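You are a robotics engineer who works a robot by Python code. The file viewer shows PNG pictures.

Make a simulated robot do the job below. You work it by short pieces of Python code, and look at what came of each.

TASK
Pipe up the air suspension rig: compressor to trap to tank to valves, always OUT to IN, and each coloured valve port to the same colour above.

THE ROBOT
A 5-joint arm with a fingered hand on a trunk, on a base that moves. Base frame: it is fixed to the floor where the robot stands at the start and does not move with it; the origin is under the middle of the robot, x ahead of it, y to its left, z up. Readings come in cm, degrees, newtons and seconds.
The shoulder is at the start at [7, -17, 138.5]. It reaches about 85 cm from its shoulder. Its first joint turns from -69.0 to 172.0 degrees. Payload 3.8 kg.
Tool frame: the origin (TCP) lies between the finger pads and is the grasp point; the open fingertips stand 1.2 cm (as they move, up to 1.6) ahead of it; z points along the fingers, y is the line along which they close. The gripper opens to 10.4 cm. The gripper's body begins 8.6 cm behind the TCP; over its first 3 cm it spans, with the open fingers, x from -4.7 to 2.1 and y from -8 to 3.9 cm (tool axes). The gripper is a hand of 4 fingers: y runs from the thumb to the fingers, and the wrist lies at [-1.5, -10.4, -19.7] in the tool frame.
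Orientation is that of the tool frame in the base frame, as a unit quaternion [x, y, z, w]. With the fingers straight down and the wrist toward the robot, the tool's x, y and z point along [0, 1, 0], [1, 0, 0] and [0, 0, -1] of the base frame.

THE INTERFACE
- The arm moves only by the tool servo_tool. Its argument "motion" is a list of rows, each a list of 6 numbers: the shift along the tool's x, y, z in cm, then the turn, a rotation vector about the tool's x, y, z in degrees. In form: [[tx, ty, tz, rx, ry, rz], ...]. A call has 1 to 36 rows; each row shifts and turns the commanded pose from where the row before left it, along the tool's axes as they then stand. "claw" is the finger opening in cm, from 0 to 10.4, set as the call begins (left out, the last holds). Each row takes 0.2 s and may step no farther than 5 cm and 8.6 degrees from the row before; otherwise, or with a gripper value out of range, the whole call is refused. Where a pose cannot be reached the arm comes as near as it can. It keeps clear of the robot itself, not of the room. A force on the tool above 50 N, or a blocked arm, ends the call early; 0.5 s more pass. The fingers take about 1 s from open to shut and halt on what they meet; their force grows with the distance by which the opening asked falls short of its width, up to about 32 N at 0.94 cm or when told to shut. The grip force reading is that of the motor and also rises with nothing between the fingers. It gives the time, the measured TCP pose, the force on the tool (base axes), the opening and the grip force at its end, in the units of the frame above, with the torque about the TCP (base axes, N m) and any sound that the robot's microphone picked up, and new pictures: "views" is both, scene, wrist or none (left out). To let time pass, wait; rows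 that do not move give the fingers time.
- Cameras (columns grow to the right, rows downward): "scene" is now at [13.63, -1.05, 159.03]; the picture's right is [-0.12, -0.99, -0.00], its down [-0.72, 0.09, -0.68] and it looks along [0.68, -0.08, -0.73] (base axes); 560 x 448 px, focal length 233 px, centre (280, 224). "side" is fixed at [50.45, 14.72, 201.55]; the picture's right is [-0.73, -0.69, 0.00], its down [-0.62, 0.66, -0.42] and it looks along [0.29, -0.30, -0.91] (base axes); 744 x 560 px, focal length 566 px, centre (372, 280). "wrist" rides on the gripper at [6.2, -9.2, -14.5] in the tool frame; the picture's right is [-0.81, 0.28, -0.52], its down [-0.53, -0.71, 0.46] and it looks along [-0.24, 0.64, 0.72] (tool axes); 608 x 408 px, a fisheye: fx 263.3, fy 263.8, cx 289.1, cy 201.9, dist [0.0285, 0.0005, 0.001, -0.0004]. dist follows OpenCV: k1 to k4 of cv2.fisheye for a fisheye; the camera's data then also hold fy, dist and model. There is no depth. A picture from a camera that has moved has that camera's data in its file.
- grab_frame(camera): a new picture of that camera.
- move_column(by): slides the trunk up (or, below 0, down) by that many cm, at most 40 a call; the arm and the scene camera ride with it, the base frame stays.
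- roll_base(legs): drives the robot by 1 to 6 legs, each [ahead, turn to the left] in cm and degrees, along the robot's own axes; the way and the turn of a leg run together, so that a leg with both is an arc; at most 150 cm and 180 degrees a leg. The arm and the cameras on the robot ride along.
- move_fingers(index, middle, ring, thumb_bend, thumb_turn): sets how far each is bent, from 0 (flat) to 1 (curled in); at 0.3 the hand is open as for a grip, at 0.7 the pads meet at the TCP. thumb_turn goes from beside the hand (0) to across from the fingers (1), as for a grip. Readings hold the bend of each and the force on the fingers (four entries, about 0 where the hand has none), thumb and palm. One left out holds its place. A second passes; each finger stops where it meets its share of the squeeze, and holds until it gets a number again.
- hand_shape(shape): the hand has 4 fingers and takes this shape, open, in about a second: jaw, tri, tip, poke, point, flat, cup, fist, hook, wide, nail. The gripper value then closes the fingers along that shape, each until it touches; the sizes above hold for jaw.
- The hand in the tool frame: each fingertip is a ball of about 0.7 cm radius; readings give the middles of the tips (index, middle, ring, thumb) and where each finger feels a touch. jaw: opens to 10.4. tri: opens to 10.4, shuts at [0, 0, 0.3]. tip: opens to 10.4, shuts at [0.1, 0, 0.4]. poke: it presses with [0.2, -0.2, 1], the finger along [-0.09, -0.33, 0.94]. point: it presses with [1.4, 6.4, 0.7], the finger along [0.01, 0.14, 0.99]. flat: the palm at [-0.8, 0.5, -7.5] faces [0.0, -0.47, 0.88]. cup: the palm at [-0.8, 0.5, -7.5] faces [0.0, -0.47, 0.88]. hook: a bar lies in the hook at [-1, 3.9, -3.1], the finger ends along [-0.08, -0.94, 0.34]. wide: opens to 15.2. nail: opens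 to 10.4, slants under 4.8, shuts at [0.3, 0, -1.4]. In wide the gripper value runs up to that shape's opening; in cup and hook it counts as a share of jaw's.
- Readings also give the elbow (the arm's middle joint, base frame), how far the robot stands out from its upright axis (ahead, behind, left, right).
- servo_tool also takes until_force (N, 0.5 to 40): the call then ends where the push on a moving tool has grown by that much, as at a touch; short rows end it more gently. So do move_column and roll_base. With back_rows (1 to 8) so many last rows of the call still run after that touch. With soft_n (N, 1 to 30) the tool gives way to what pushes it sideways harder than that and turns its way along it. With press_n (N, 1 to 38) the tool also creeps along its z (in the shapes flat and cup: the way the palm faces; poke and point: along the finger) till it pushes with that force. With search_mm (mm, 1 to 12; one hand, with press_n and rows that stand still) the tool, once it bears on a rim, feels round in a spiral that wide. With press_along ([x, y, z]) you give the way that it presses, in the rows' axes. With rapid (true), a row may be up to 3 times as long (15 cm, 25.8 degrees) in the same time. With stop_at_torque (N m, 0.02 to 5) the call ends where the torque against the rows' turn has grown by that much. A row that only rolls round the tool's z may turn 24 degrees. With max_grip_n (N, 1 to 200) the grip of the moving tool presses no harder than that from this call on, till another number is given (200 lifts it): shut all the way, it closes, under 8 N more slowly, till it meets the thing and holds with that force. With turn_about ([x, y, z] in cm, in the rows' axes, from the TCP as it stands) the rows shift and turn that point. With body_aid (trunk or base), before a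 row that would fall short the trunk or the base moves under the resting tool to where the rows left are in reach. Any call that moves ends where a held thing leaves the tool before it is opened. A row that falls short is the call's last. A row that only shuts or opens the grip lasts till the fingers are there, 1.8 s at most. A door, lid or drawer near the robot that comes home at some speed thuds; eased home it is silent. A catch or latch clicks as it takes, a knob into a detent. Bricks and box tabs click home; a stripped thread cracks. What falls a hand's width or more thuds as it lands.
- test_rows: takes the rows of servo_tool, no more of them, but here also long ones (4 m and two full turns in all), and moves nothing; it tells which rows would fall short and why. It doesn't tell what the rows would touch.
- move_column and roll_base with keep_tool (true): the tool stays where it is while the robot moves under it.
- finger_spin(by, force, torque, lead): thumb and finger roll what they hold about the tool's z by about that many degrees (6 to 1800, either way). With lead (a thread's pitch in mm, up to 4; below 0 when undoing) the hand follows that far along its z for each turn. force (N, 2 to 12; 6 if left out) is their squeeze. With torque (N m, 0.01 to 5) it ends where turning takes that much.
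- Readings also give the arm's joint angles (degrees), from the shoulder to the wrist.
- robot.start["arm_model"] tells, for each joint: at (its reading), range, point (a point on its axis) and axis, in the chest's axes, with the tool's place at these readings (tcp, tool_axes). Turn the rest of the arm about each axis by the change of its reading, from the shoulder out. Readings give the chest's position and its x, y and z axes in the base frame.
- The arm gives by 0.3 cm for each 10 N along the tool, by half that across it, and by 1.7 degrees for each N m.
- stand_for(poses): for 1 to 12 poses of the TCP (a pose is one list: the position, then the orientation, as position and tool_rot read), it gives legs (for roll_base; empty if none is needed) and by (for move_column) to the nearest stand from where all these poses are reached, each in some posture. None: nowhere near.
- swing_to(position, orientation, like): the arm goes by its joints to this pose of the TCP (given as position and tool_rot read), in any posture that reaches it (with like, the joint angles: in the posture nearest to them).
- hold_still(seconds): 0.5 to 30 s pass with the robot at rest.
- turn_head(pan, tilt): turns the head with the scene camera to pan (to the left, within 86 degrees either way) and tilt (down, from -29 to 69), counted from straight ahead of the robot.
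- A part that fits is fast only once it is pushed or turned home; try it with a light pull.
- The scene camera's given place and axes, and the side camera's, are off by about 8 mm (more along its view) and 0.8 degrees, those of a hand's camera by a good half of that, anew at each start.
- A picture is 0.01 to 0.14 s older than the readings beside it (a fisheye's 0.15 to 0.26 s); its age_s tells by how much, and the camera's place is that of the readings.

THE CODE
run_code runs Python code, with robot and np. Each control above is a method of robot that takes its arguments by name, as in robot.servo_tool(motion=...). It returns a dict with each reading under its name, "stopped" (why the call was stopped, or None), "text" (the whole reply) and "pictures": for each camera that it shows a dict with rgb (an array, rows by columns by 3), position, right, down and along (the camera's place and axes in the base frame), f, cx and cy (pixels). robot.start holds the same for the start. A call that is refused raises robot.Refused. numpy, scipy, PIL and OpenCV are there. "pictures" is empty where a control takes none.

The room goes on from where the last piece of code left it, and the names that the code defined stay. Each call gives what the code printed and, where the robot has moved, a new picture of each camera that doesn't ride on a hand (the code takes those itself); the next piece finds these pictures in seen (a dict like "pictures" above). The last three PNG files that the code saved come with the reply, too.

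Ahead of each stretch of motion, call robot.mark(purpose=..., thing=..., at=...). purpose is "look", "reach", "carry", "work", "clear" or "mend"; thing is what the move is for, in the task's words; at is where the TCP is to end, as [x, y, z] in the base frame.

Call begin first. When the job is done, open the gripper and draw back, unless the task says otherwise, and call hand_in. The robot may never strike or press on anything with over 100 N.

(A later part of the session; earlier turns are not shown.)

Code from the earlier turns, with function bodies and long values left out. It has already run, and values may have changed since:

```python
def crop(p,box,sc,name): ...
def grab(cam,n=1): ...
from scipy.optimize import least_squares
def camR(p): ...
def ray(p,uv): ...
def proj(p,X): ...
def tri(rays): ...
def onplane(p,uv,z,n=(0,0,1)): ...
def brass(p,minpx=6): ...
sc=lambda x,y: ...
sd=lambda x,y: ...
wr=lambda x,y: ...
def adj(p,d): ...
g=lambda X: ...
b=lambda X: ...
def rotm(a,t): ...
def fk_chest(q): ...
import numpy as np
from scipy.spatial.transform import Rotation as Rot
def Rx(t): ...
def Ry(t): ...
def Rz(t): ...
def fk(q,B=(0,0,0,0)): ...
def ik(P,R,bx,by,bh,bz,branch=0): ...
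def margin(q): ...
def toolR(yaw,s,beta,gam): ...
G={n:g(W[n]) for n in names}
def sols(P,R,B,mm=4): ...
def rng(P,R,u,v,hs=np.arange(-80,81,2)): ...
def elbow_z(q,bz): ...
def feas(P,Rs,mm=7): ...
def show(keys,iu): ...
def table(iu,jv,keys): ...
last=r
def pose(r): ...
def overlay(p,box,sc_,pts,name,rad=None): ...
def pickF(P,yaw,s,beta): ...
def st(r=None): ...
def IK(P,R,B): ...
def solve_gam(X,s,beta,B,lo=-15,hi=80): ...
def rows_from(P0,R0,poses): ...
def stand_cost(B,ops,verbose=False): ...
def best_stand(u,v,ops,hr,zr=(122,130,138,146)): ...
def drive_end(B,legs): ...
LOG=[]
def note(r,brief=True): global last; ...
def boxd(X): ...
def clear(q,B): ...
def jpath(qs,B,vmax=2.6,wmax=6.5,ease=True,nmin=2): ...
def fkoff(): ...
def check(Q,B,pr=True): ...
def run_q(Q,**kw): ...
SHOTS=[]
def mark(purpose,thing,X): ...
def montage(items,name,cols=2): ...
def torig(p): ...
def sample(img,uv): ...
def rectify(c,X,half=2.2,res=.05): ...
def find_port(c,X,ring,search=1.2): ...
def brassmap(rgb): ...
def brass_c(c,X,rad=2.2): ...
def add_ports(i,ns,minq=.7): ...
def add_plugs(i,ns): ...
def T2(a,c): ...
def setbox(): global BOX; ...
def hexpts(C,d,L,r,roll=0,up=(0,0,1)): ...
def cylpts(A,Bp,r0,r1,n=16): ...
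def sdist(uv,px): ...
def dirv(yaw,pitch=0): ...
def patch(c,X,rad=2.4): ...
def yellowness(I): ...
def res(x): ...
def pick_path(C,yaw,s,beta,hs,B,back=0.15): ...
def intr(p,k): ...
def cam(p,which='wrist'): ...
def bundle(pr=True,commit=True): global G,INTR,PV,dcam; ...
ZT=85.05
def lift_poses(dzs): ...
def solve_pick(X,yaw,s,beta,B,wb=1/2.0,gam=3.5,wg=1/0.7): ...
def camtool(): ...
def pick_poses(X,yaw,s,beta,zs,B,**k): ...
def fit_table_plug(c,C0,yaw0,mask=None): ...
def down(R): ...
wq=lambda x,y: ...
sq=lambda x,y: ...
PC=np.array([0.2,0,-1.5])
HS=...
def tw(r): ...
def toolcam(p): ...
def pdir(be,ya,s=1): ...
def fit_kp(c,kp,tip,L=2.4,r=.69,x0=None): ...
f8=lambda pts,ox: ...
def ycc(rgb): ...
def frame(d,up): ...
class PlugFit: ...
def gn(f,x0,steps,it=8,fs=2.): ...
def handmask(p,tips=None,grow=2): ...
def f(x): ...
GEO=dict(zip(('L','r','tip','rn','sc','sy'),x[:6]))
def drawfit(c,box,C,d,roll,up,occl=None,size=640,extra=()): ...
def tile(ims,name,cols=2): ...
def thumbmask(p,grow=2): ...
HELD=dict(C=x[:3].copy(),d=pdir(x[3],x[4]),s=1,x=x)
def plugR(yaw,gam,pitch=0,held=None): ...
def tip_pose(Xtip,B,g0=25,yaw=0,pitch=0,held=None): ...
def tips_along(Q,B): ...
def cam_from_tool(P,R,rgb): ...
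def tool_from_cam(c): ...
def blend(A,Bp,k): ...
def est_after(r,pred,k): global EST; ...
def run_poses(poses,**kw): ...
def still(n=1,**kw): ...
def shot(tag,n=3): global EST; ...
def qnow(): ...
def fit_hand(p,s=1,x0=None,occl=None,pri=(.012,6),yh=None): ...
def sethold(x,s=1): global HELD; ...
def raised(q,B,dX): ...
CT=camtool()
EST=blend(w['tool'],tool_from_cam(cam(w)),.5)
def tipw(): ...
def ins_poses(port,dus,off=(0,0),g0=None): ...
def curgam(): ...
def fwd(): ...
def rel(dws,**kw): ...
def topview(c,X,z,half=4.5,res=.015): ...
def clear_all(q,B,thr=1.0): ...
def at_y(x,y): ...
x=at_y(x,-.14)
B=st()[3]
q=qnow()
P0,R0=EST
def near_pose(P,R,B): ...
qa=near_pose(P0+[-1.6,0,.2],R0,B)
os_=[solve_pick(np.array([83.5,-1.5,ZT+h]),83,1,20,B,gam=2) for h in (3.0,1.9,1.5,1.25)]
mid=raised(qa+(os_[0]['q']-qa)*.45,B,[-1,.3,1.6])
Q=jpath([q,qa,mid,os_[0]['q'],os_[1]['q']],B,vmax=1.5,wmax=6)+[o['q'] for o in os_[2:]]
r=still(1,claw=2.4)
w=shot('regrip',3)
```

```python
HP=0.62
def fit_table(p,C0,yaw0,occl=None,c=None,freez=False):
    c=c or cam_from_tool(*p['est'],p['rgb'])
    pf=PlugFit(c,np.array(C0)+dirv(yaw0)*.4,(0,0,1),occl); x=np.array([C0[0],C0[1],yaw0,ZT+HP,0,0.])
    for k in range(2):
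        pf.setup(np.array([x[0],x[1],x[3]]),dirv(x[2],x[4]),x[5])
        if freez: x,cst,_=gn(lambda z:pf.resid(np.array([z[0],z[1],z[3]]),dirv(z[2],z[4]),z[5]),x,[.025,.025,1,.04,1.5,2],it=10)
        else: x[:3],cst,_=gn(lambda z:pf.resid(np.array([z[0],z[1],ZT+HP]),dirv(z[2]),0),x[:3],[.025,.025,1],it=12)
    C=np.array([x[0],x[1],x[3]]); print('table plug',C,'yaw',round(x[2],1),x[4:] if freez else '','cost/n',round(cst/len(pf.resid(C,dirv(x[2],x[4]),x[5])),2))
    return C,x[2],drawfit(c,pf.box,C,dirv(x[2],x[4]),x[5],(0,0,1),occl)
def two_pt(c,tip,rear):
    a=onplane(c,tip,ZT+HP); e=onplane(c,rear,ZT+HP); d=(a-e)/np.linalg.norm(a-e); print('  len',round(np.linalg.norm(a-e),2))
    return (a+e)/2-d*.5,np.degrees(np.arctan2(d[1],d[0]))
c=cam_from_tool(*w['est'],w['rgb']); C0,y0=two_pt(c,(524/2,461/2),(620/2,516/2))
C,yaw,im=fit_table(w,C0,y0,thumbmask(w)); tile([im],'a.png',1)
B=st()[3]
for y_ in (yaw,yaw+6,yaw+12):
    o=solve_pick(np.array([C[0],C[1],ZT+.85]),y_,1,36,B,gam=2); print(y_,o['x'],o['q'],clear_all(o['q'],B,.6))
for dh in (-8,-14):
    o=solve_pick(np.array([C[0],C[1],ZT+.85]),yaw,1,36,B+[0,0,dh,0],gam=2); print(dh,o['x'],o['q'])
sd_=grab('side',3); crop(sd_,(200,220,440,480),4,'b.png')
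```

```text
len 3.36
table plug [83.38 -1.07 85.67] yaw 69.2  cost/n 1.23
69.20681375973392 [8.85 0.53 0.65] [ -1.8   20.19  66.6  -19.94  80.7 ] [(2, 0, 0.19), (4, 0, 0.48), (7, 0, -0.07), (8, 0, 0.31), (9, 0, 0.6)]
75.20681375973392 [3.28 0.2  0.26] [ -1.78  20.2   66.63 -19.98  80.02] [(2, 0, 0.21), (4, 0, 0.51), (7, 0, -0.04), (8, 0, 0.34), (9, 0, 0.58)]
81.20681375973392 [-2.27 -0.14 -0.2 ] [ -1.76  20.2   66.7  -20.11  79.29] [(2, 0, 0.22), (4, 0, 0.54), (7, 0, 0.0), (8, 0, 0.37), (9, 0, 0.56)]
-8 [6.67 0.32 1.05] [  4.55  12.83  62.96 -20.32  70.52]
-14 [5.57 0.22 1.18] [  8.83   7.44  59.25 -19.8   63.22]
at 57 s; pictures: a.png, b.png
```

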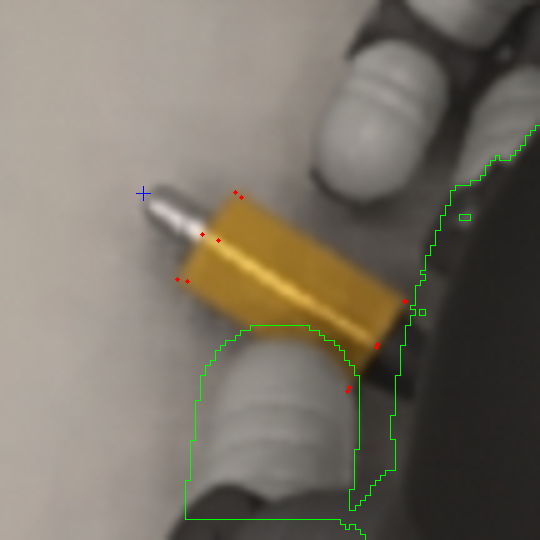

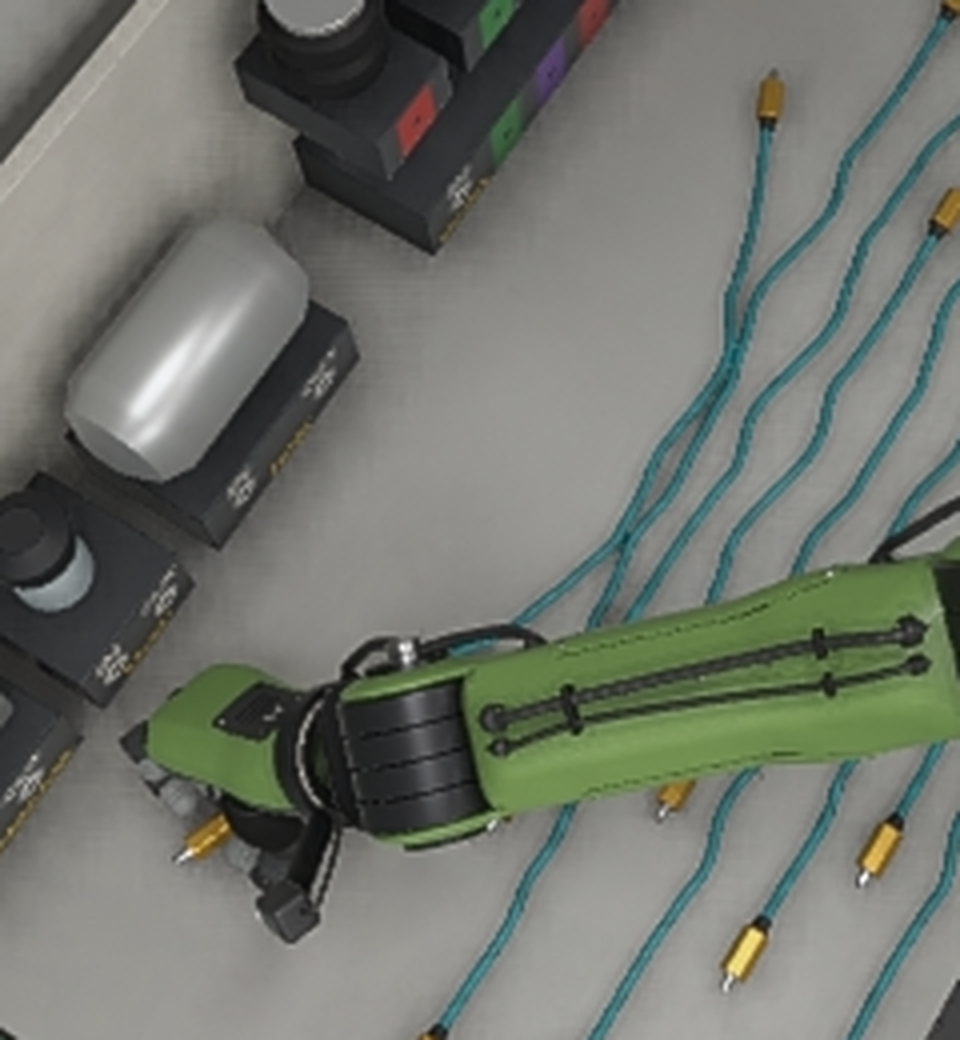

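```python
q=qnow(); d=dirv(yaw); X=C-.25*d
os_=[solve_pick(np.array([X[0],X[1],ZT+h]),75,1,34,B,gam=2) for h in (1.25,1.0,.85)]
Q=jpath([q,os_[0]['q']],B,vmax=1,wmax=5,ease=False)+[o['q'] for o in os_[1:]]; check(Q,B)
mark('mend','left plug of the first hose: grip it with more lean',os_[-1]['P'])
r=run_q(Q); tw(r)
r=still(4,press_n=3,press_along=down(EST[1])); tw(r)
w1=shot('press34',2)
crop(w1,(240,190,360,320),6,'b.png')
```

```text
rows 6 minclear (0.08, 7, 0) at 5 margin 43.3
 tcp [[83.5, -1.0, 84.8], [83.5, -0.9, 84.8], [83.5, -0.7, 84.8], [83.4, -0.6, 84.9], [83.4, -0.6, 84.7], [83.4, -0.6, 84.5]] [83.37 -0.62 84.55]
t=58.6 stop=None P=[83.54 -0.7  84.73] q=[ -2.   20.5  67.8 -22.3  79.2] B=[ 23.89 -12.    46.34 145.81] F=[0.3 0.5 2.6] w=2.32 gf=0.1 {'touch': [None, None, [-3.46, 2.45, -2.97], None], "joints allow a turn about the tool's z of": [0.0, 0.0]}
   err [ 0.17 -0.07  0.18] [ 0.13 -0.08 -0.25]
   touch w [None, None, array([85.06, -5.63, 85.12]), None] balls [array([85.3 , -1.61, 85.86]), array([81.5 , -0.8 , 86.23])] ff [0.0, 0.1, 2.1, 0.0, 0.1, 0.0]
t=59.5 stop=None P=[83.57 -0.71 84.71] q=[ -1.9  20.5  67.8 -22.4  79.1] B=[ 24.07 -11.96  46.34 145.79] F=[0.  0.5 2.2] w=2.32 gf=0.1 {'mean force': [-0.76, -0.08, 2.52], 'touch': [None, None, [-3.34, 2.53, -2.88], None], "joints allow a turn about the tool's z of": [0.0, 0.0]}
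   touch w [None, None, array([85.19, -5.52, 85.11]), None] balls [array([85.33, -1.63, 85.84]), array([81.53, -0.81, 86.21])] ff [0.0, 0.0, 2.4, 0.1, 0.0, 0.0]
at 60 s; pictures: scene, side, b.png
```

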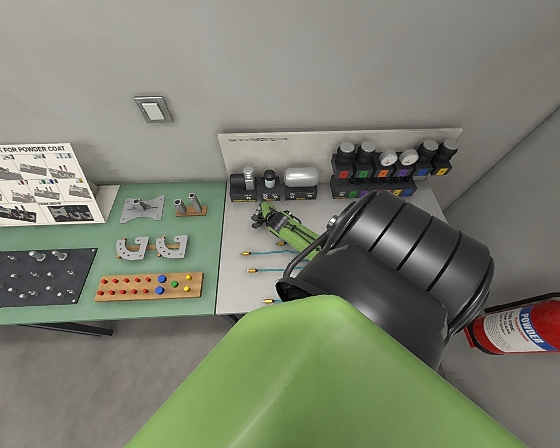

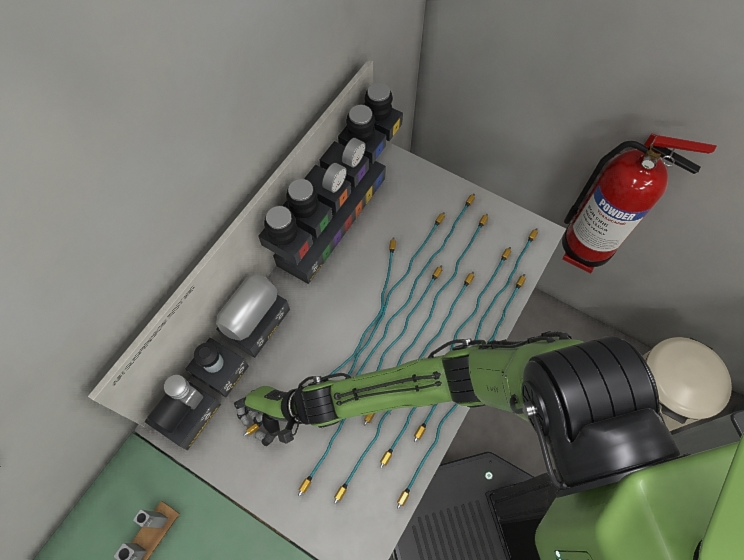

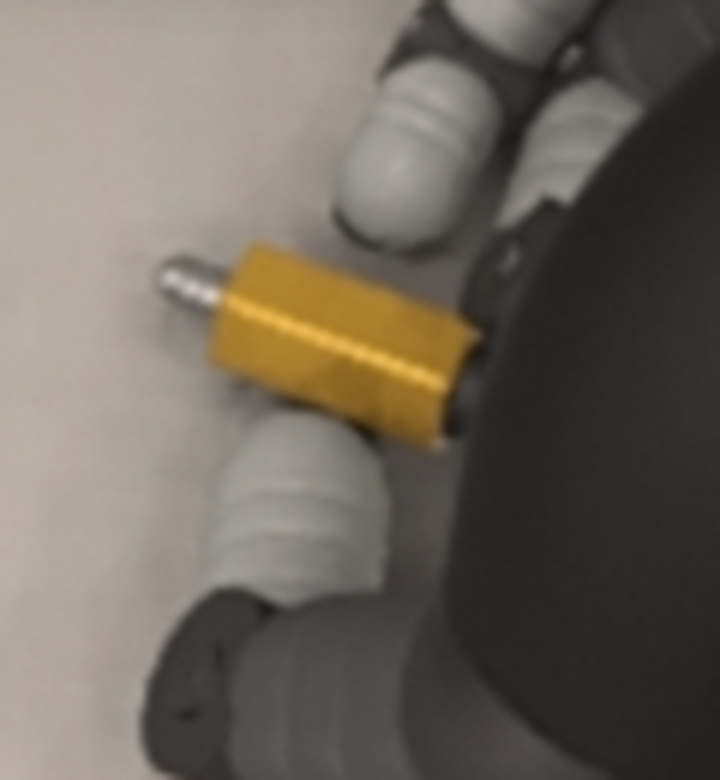

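```python
HS[7]=[-2.9,2.45,-3.7,.93]; HS[4]=[-.95,2.7,-3.3,.95]
print('gamma now',np.degrees(np.arcsin(-EST[1][2,1])),last['fingertips'])
q=qnow()
os_=[solve_pick(np.array([X[0],X[1],ZT+h]),78,1,32,B,gam=-.5) for h in (1.0,.85)]; print(os_[0]['x'])
r=run_q([(q+os_[0]['q'])/2]+[o['q'] for o in os_]); tw(r)
r=still(4,press_n=3,press_along=down(EST[1])); tw(r)
r=still(3,claw=0,max_grip_n=12,press_n=3,press_along=down(EST[1])); tw(r); print(r['fingertips'])
w=shot('shut32',3); x,im=fit_hand(w,x0=[.3,-.1,-1.3,32,0,0],yh=-.05); tile([im],'a.png',1); print(EST[0]+EST[1]@x[:3])
```

```text
gamma now 2.1403118172582056 [[0.23, 1.86, -1.3], [-0.78, -0.4, -4.65], [-2.48, -0.76, -5.47], [0.39, -2.04, -1.46]]
[4.02 0.24 0.52]
t=60.5 stop=None P=[83.57 -0.57 84.6 ] q=[ -1.7  20.4  67.  -20.7  74.4] B=[ 24.07 -11.99  46.34 145.8 ] F=[1.  0.3 3.5] w=2.35 gf=0.0 {'touch': [[-0.33, 2.08, -0.77], None, None, [-0.15, -2.28, -0.73]], "joints allow a turn about the tool's z of": [0.0, 0.0]}
   err [0.06 0.05 0.08] [-0.1  -0.1   0.01]
   touch w [array([85.53, -1.54, 85.09]), None, None, array([81.24, -0.77, 85.12])] balls [array([85.37, -1.42, 85.86]), array([81.58, -0.84, 86.09])] ff [1.8, 0.1, 0.3, 0.0, 1.7, 0.0]
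t=61.7 stop=None P=[83.49 -0.53 84.56] q=[ -1.8  20.4  67.2 -20.9  74.5] B=[ 24.08 -11.99  46.34 145.8 ] F=[ 1.1 -0.8  4.4] w=2.42 gf=0.0 {'mean force': [1.02, 0.02, 3.33], 'touch': [[-0.34, 2.12, -0.82], None, None, [-0.14, -2.22, -0.79]], "joints allow a turn about the tool's z of": [0.0, 0.0]}
   touch w [array([85.49, -1.54, 85.08]), None, None, array([81.21, -0.76, 85.14])] balls [array([85.29, -1.38, 85.81]), array([81.49, -0.88, 85.88])] ff [0.6, 0.1, 0.1, 0.0, 3.3, 0.0]
t=62.8 stop=None P=[83.43 -0.55 84.46] q=[ -1.8  20.4  67.2 -21.   74.4] B=[ 24.13 -11.94  46.35 145.79] F=[-0.5  0.1  2.6] w=1.1 gf=8.4 {'mean force': [-0.08, -0.25, 2.79], 'touch': [[0.35, 0.59, -1.18], None, [-3.44, 2.26, -2.76], [0.08, -0.95, -1.38]], "joints allow a turn about the tool's z of": [0.0, 0.0]}
   touch w [array([83.96, -0.97, 85.65]), None, array([85.06, -5.21, 84.95]), array([82.39, -1.08, 85.66])] balls [array([84.41, -1.21, 85.72]), array([81.98, -0.92, 85.96])] ff [7.1, 0.0, 0.4, 0.1, 7.1, 0.0]
[[0.24, 1.07, -1.34], [-0.78, -0.41, -5.03], [-2.55, -0.67, -5.73], [0.33, -1.38, -1.58]]
shut32 C [ 0.25 -0.06 -1.1 ] beta,yaw,roll [31.7 10.1 -6.5] tip [2.08 0.32 0.03] cost/n 0.92 thumb (np.float64(293.0), np.float64(264.0))
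[83.31 -0.89 85.48]
at 63 s; pictures: scene, side, a.png
```

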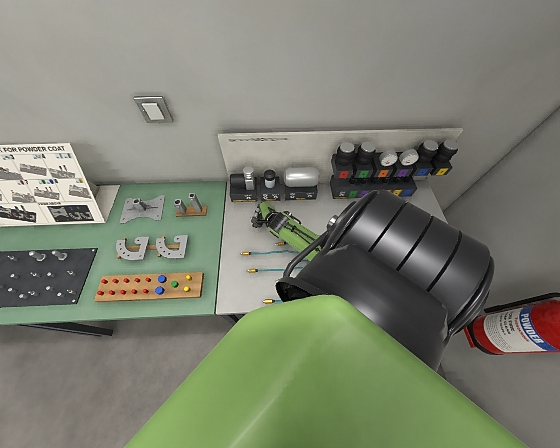

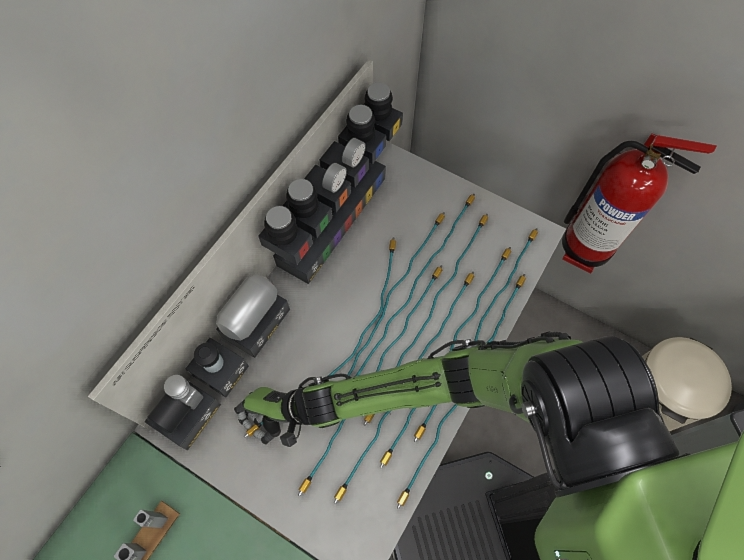

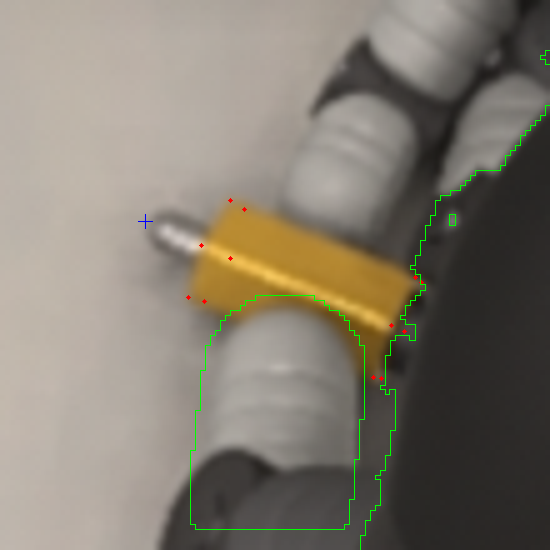

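```python
def tmid(r):
    t=r.get('touch'); return None if not t or t[0] is None or t[3] is None else (np.array(t[0])+t[3])/2
def lift_poses(dzs):
    B=st()[3]; P,R=EST; return [fk(near_pose(P+[0,0,dz],R,B),B)[:2] for dz in dzs]
mark('carry','first hose to compressor OUT',G['cOUT']-[4,0,0])
r=run_poses(lift_poses([0.3,0.9,1.6,2.2,2.5])); tw(r); print(r['fingertips'],tmid(r))
w=shot('lift32',3); x,im=fit_hand(w,x0=[.2,-.1,-1,28,5,0],yh=-.15); tile([im],'a.png',1)
```

```text
t=64.4 stop=None P=[83.2  -0.5  86.74] q=[ -4.1  21.7  74.6 -26.2  76. ] B=[ 24.01 -12.01  46.34 145.78] F=[-0.5 -0.3 -0.9] w=0.72 gf=5.6 {'touch': [[0.44, 0.54, -0.87], None, None, [0.42, -0.77, -1.01]], "joints allow a turn about the tool's z of": [0.0, 0.0]}
   err [-0.24  0.03 -0.18] [ 0.03  0.06 -0.11]
   touch w [array([83.71, -0.67, 87.71]), None, None, array([82.4 , -0.58, 87.81])] balls [array([84.11, -1.12, 87.98]), array([81.71, -0.82, 88.15])] ff [4.7, 0.0, 0.0, 0.0, 4.8, 0.0]
[[0.26, 1.0, -1.3], [-0.79, -0.35, -5.82], [-2.51, -0.37, -6.52], [0.31, -1.42, -1.48]] [ 0.43 -0.11 -0.94]
lift32 C [ 0.16 -0.07 -0.81] beta,yaw,roll [17.1  2.9  0.1] tip [ 2.25  0.04 -0.17] cost/n 1.22 thumb (np.float64(293.0), np.float64(263.0))
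at 64 s; pictures: scene, side, a.png
```

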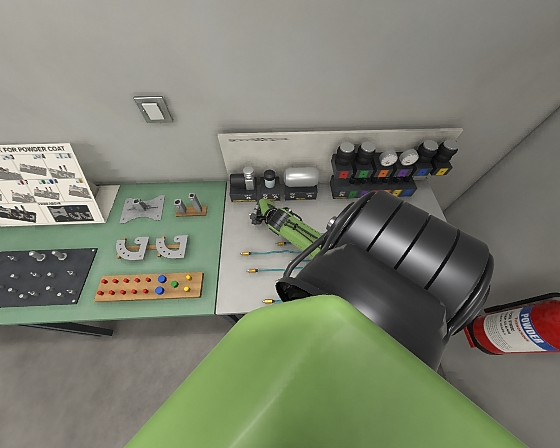

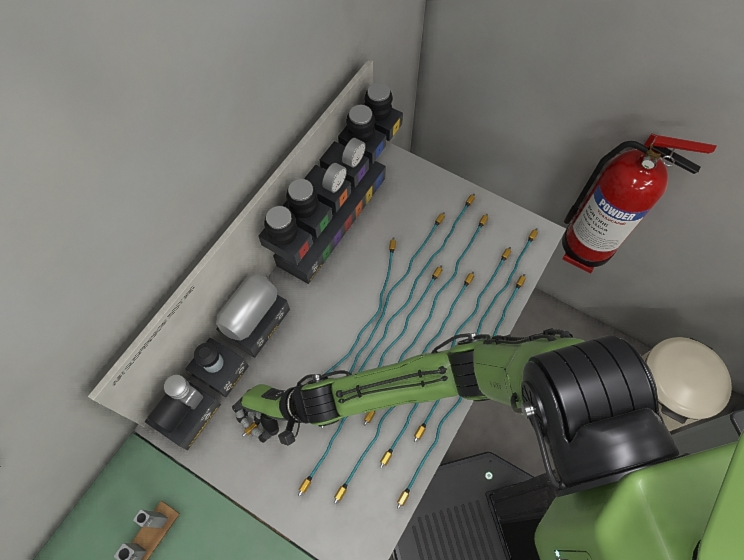

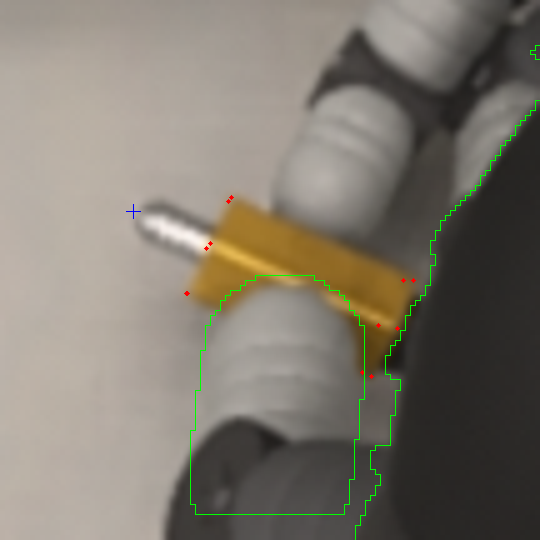

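```python
B=st()[3]; q=qnow(); X1=(EST[0]+EST[1]@PC)
os_=[solve_pick(np.array([X1[0],X1[1],ZT+h]),78,1,32,B,gam=-.5) for h in (2.4,1.7,1.25,1.0)]
mark('mend','left plug of the first hose: squeeze before lifting',os_[-1]['P'])
r=run_q([o['q'] for o in os_]); tw(r)
r=still(1,claw=2.2)
w=shot('regrip2',2); C,yaw,im=fit_table(w,[X1[0],X1[1],ZT+HP],76,thumbmask(w)); tile([im],'a.png',1); print(X1)
```

```text
t=65.7 stop=None P=[83.45 -0.48 84.75] q=[ -2.1  20.5  68.2 -21.7  74.6] B=[ 24.02 -11.99  46.34 145.72] F=[-0.7  0.2  2.6] w=0.7 gf=7.1 {'touch': [[0.5, 0.59, -0.9], None, None, [0.42, -0.89, -1.05]], "joints allow a turn about the tool's z of": [0.0, 0.0]}
   err [0.09 0.05 0.07] [-0.02 -0.04 -0.06]
   touch w [array([84.02, -0.62, 85.78]), None, None, array([82.53, -0.57, 85.86])] balls [array([84.36, -1.09, 85.99]), array([81.96, -0.81, 86.16])] ff [8.2, 0.0, 0.0, 0.0, 8.4, 0.0]
t=67.2 stop=None P=[83.54 -0.47 84.79] q=[ -2.1  20.5  68.1 -21.5  74.6] B=[ 23.99 -11.97  46.34 145.79] F=[-0.4  0.3 -0.5] w=2.23 gf=0.0 {'mean force': [0.06, 0.12, 0.78], "joints allow a turn about the tool's z of": [0.0, 0.0]}
table plug [83.29 -0.74 85.67] yaw 73.6  cost/n 0.78
[83.26 -1.17 88.21]
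at 67 s; pictures: scene, side, a.png
```

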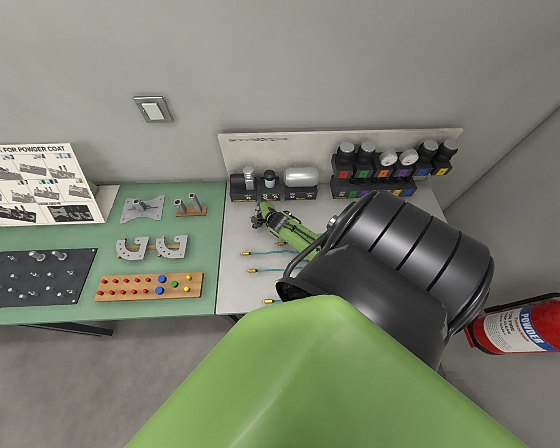

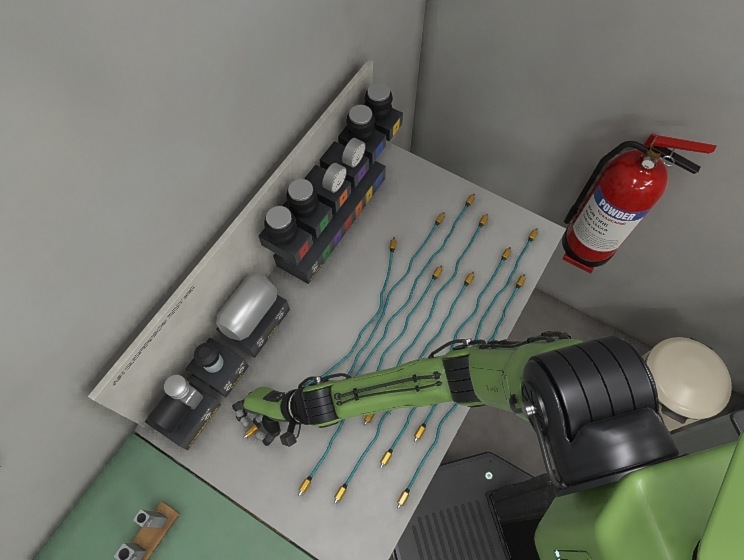

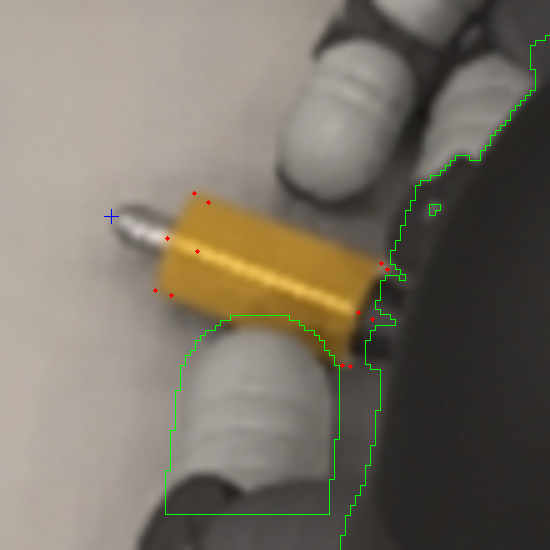

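```python
print(EST[0]+EST[1]@PC)
r=rel([[-.02,-.1,-.12],[0,-.05,-.05],[0,0,0],[0,0,0]],press_n=3,press_along=down(EST[1])); tw(r)
r=still(7,claw=0,max_grip_n=200,press_n=3,press_along=down(EST[1])); tw(r); print(r['fingertips'],tmid(r))
w1=shot('shutfull',3); x1,im1=fit_hand(w1,x0=[.5,-.15,-1.1,32,8,0],yh=-.15); print(EST[0]+EST[1]@x1[:3])
mark('carry','first hose to compressor OUT',G['cOUT']-[4,0,0])
r=run_poses(lift_poses([0.25,0.6,1.1,1.7,2.2,2.5])); tw(r); print(r['fingertips'],tmid(r))
w=shot('liftfull',3); x,im=fit_hand(w,x0=[.3,-.1,-.9,25,5,0],yh=-.12); tile([im1,im],'a.png')
```

```text
[83.36 -1.16 86.07]
t=68.3 stop=None P=[83.35 -0.7  84.46] q=[ -1.9  20.4  67.2 -20.8  74.5] B=[ 23.85 -12.04  46.34 145.8 ] F=[-0.7 -0.2  4.7] w=2.26 gf=0.1 {'mean force': [-0.66, -0.09, 4.43], 'touch': [[-0.31, 2.29, -0.73], [-1.06, -0.16, -2.52], [-3.41, 2.38, -2.79], [-0.3, -2.09, -0.87]], "joints allow a turn about the tool's z of": [0.0, 0.0]}
   touch w [array([85.53, -1.66, 84.92]), array([82.87, -2.91, 86.  ]), array([85.11, -5.36, 84.98]), array([81.18, -1.13, 85.01])] balls [array([85.02, -1.41, 85.76]), array([81.4 , -1.02, 85.9 ])] ff [0.5, 0.4, 0.3, 0.0, 2.9, 0.1]
t=70.1 stop=None P=[83.35 -0.73 84.47] q=[ -1.9  20.4  67.3 -20.9  74.5] B=[ 23.84 -12.04  46.34 145.79] F=[-1.4  0.2  3.9] w=0.84 gf=31.9 {'mean force': [-0.69, -0.12, 3.41], 'touch': [[0.42, 0.68, -1.05], None, None, [0.4, -0.83, -1.25]], "joints allow a turn about the tool's z of": [0.0, 0.0]}
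   touch w [array([83.99, -1.03, 85.58]), None, None, array([82.48, -0.94, 85.73])] balls [array([84.35, -1.46, 85.82]), array([82.16, -1.06, 85.99])] ff [29.8, 0.0, 0.1, 0.0, 29.8, 0.1]
[[0.23, 1.1, -1.45], [-0.93, -0.35, -5.6], [-2.44, -0.61, -6.46], [0.4, -1.13, -1.55]] [ 0.41 -0.07 -1.15]
shutfull C [ 0.56 -0.13 -1.23] beta,yaw,roll [34.7  8.5 -4.7] tip [2.34 0.19 0.01] cost/n 0.6 thumb (np.float64(293.0), np.float64(260.0))
[83.22 -0.86 85.79]
t=71.7 stop=None P=[83.23 -0.66 86.92] q=[ -4.3  21.8  74.9 -26.3  76.2] B=[ 24.02 -12.    46.34 145.71] F=[-0.4 -1.   0.7] w=0.76 gf=14.2 {'touch': [[0.41, 0.6, -1.11], None, None, [0.43, -0.87, -1.12]], "joints allow a turn about the tool's z of": [0.0, 0.0]}
   err [-0.16  0.03 -0.04] [-0.08  0.11  0.01]
   touch w [array([83.78, -0.99, 88.08]), None, None, array([82.33, -0.77, 88.09])] balls [array([84.18, -1.31, 88.23]), array([81.94, -1.05, 88.47])] ff [10.8, 0.0, 0.0, 0.0, 11.0, 0.0]
[[0.27, 1.04, -1.37], [-0.86, -0.12, -5.86], [-2.5, -0.4, -6.53], [0.35, -1.21, -1.62]] [ 0.42 -0.14 -1.12]
liftfull C [ 0.42  0.01 -0.88] beta,yaw,roll [22.4  6.9 -1.1] tip [ 2.43  0.27 -0.05] cost/n 0.96 thumb (np.float64(294.0), np.float64(261.0))
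at 72 s; pictures: scene, side, a.png
```

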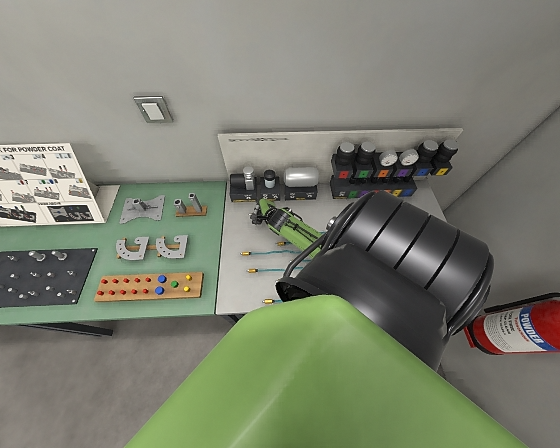

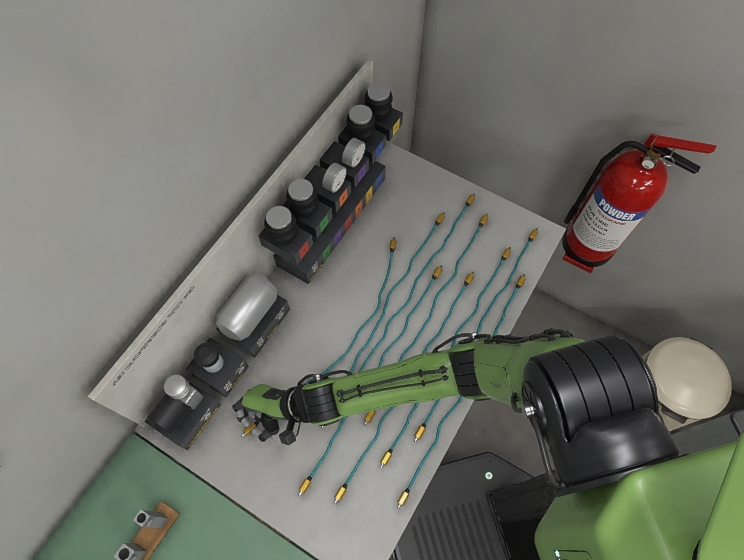

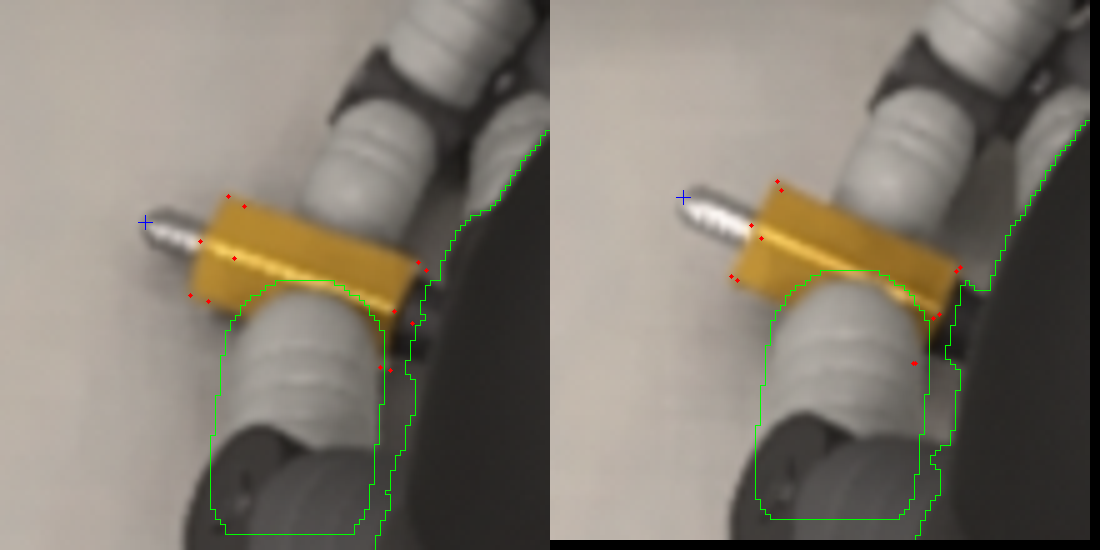

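```python
sethold(at_y(x,-.1)); B=st()[3]; q=qnow()
for du in (-1.2,1.0):
    o=tip_pose(G['cOUT']+[du,0,0],B); print(du,round(o['gam'],1),o['q'],clear_all(o['q'],B,.8))
o=tip_pose(G['cOUT']+[-1.2,0,0],B)
m1=raised(q+(o['q']-q)*.5,B,[-.8,.5,1.8])
Q=jpath([q,m1,o['q']],B,vmax=1.4,wmax=5.5); check(Q,B); print(tips_along(Q,B)[::2])
mark('carry','first hose to compressor OUT',o['P'])
r=run_q(Q,claw=0); tw(r); print(tmid(r))
w=shot('preC2',4); x,im=fit_hand(w,x0=HELD['x'],yh=-.1); tile([im,topview(cam(w),G['cOUT'],G['cOUT'][2])],'a.png')
```

```text
-1.2 35.9 [ 16.97  16.6   58.84 -60.98 141.43] [(1, 0, 0.65), (2, 0, 0.34), (7, 0, 0.72)]
1.0 35.1 [ 21.6   17.26  51.34 -58.43 139.73] [(1, 5, 0.66), (2, 0, 0.38), (7, 0, 0.77)]
rows 17 minclear (0.34, 2, 0) at 16 margin 30.6
 tcp [[83.5, -0.5, 87.0], [84.0, 0.2, 87.3], [84.7, 0.8, 87.7], [85.4, 1.3, 87.9], [86.1, 1.7, 87.9], [87.0, 1.9, 87.6], [87.8, 2.1, 87.2], [88.4, 2.2, 86.7], [88.6, 2.2, 86.5]] [88.62  2.22 86.55]
[[83.99  1.45 88.52]
 [84.92  1.94 88.93]
 [85.95  2.32 89.3 ]
 [86.98  2.5  89.47]
 [88.04  2.49 89.36]
 [89.07  2.33 88.95]
 [89.98  2.07 88.38]
 [90.64  1.78 87.79]
 [90.86  1.63 87.54]]
t=75.7 stop=None P=[88.61  2.22 86.37] q=[ 17.2  16.6  58.1 -60.5 140.7] B=[ 24.03 -11.99  46.34 145.71] F=[ 0.7 -0.6 -0.4] w=0.76 gf=14.1 {'touch': [[0.27, 0.63, -1.14], None, None, [0.46, -0.82, -1.13]], "joints allow a turn about the tool's z of": [0.0, 0.0]}
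   err [-0.01 -0.   -0.18] [-0.27  0.12  0.57]
   touch w [array([88.51,  1.02, 86.93]), None, None, array([88.51,  2.17, 87.84])] balls [array([88.48,  0.56, 86.86]), array([88.18,  2.21, 88.38])] ff [11.9, 0.0, 0.0, 0.0, 11.6, 0.0]
[ 0.36 -0.09 -1.13]
preC2 C [ 0.44  0.03 -0.8 ] beta,yaw,roll [13.7  3.5  0.9] tip [ 2.57  0.17 -0.29] cost/n 1.14 thumb (np.float64(294.0), np.float64(260.0))
at 76 s; pictures: scene, side, a.png
```

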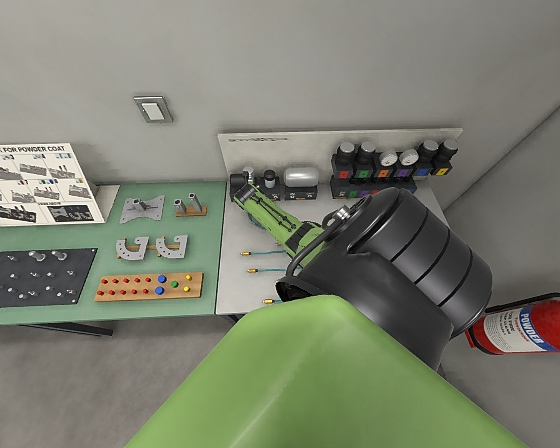

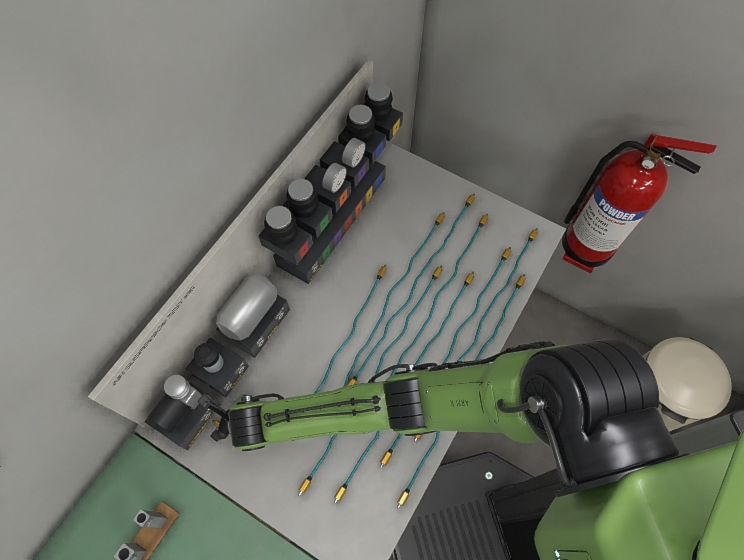

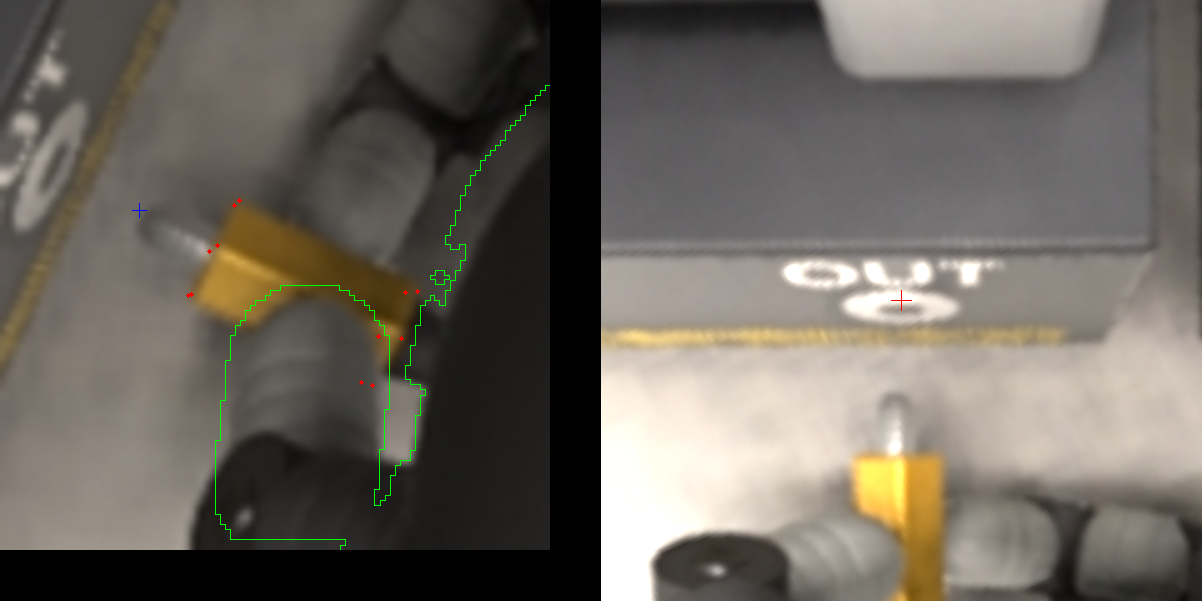

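```python
x=at_y(x,-.06); x[3]+=1; sethold(x); print(x,tipw()-G['cOUT'],EST[1]@HELD['d'])
os_=ins_poses('cOUT',[-1.1,-.9,-.65,-.4,-.25,-.12,0,.12,.24,.36,.48,.6,.72,.84,.96,1.08],off=(-.03,0)); print([round(o['gam'],1) for o in os_[::4]],clear_all(os_[-2]['q'],st()[3]))
P0,R0=EST; ps=[(o['P'],o['R']) for o in os_]; T=HELD['C']+HELD['d']*GEO['tip']
Rm=blend((P0,R0),ps[0],.5)[1]; ps=[((P0+R0@T+ps[0][0]+ps[0][1]@T)/2-Rm@T,Rm)]+ps
mark('work','first hose into compressor OUT',os_[-1]['P'])
r=run_poses(ps,until_force=2.0); tw(r); print('tip-port',tipw()-G['cOUT'],tmid(r))
w=shot('insC4',4); x,im=fit_hand(w,x0=HELD['x'],yh=-.06); tile([im,topview(cam(w),G['cOUT'],G['cOUT'][2])],'a.png')
```

```text
[ 0.51 -0.06 -0.94 14.67  3.53  0.86] [-1.22 -0.02  0.12] [ 0.99 -0.02  0.14]
[29.5, 29.4, 29.3, 29.3] [(0, 5, 0.97), (1, 5, 0.7), (2, 3, 0.73)]
t=78.4 stop=stopped in row 11: the force on the tool changed by as much as was asked; the commanded pose now lies on the row's line, as far along as the tool got P=[89.74  1.98 86.45] q=[ 27.5  16.7  45.1 -67.7 134.1] B=[ 24.03 -11.98  46.34 145.71] F=[1.4 0.4 0.5] w=0.67 gf=19.1 {'touch': [[0.2, 0.54, -0.97], None, None, [0.25, -0.66, -1.02]], "joints allow a turn about the tool's z of": [0.0, 0.0], 'stopped in row 11': "the force on the tool changed by as much as was asked; the commanded pose now lies on the row's line, as far along as the tool got"}
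   err [-0.96 -0.07 -0.14] [-0.1   0.12  0.16]
   touch w [array([89.73,  1.03, 87.05]), None, None, array([89.69,  2.04, 87.69])] balls [array([89.73,  0.39, 87.16]), array([89.68,  2.29, 88.45])] ff [16.8, 0.0, 0.1, 0.0, 16.9, 0.0]
tip-port [ 0.13 -0.09 -0.15] [ 0.23 -0.06 -0.99]
insC4 C [ 0.48 -0.05 -0.92] beta,yaw,roll [14.5  4.9 -0.6] tip [ 2.6   0.14 -0.37] cost/n 0.66 thumb (np.float64(293.0), np.float64(260.0))
at 78 s; pictures: scene, side, a.png
```

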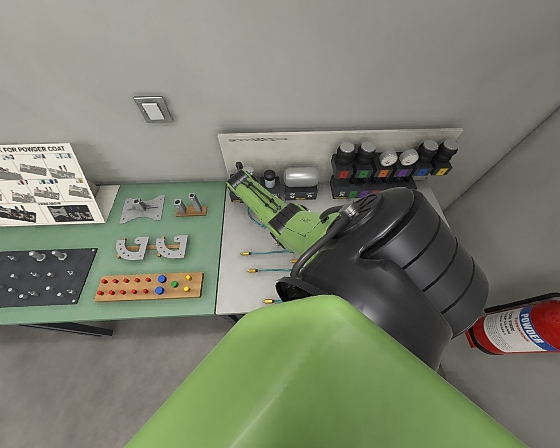

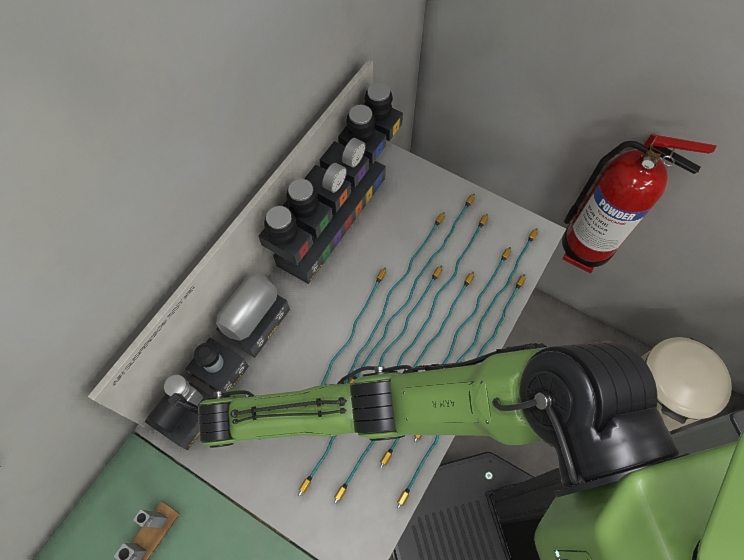

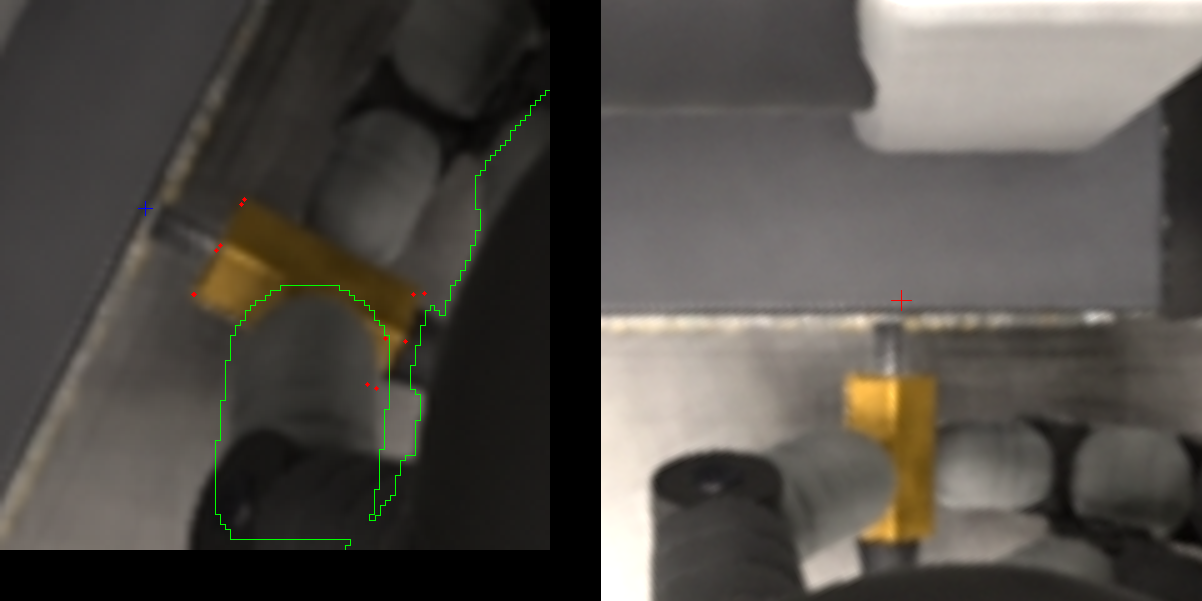

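```python
r=still(6,press_n=6,press_along=fwd()); tw(r); print('tip-port',tipw()-G['cOUT'],tmid(r),r['wrist_torque'])
w=shot('insC5',4); x,im=fit_hand(w,x0=HELD['x'],yh=-.06); tile([im,topview(cam(w),G['cOUT'],G['cOUT'][2])],'a.png')
```

```text
t=79.7 stop=None P=[89.96  1.96 86.54] q=[ 28.5  16.8  43.2 -67.  133.8] B=[ 23.81 -11.92  46.35 145.84] F=[-5.2 -1.   1.7] w=0.59 gf=31.8 {'mean force': [-3.16, -1.26, 0.85], 'touch': [[0.12, 0.41, -0.9], None, None, [0.28, -0.73, -0.89]], "joints allow a turn about the tool's z of": [0.0, 0.0]}
   touch w [array([89.88,  1.16, 87.13]), None, None, array([89.97,  2.14, 87.71])] balls [array([89.94,  0.37, 87.25]), array([89.78,  2.29, 88.44])] ff [28.4, 0.1, 0.0, 0.0, 27.8, 0.0]
tip-port [ 0.35 -0.12 -0.06] [ 0.2  -0.16 -0.9 ] [-0.01, -0.09, -0.02]
insC5 C [ 0.47 -0.06 -0.88] beta,yaw,roll [12.4  3.2 -0.8] tip [ 2.61  0.07 -0.41] cost/n 0.66 thumb (np.float64(292.0), np.float64(260.0))
at 80 s; pictures: scene, side, a.png
```

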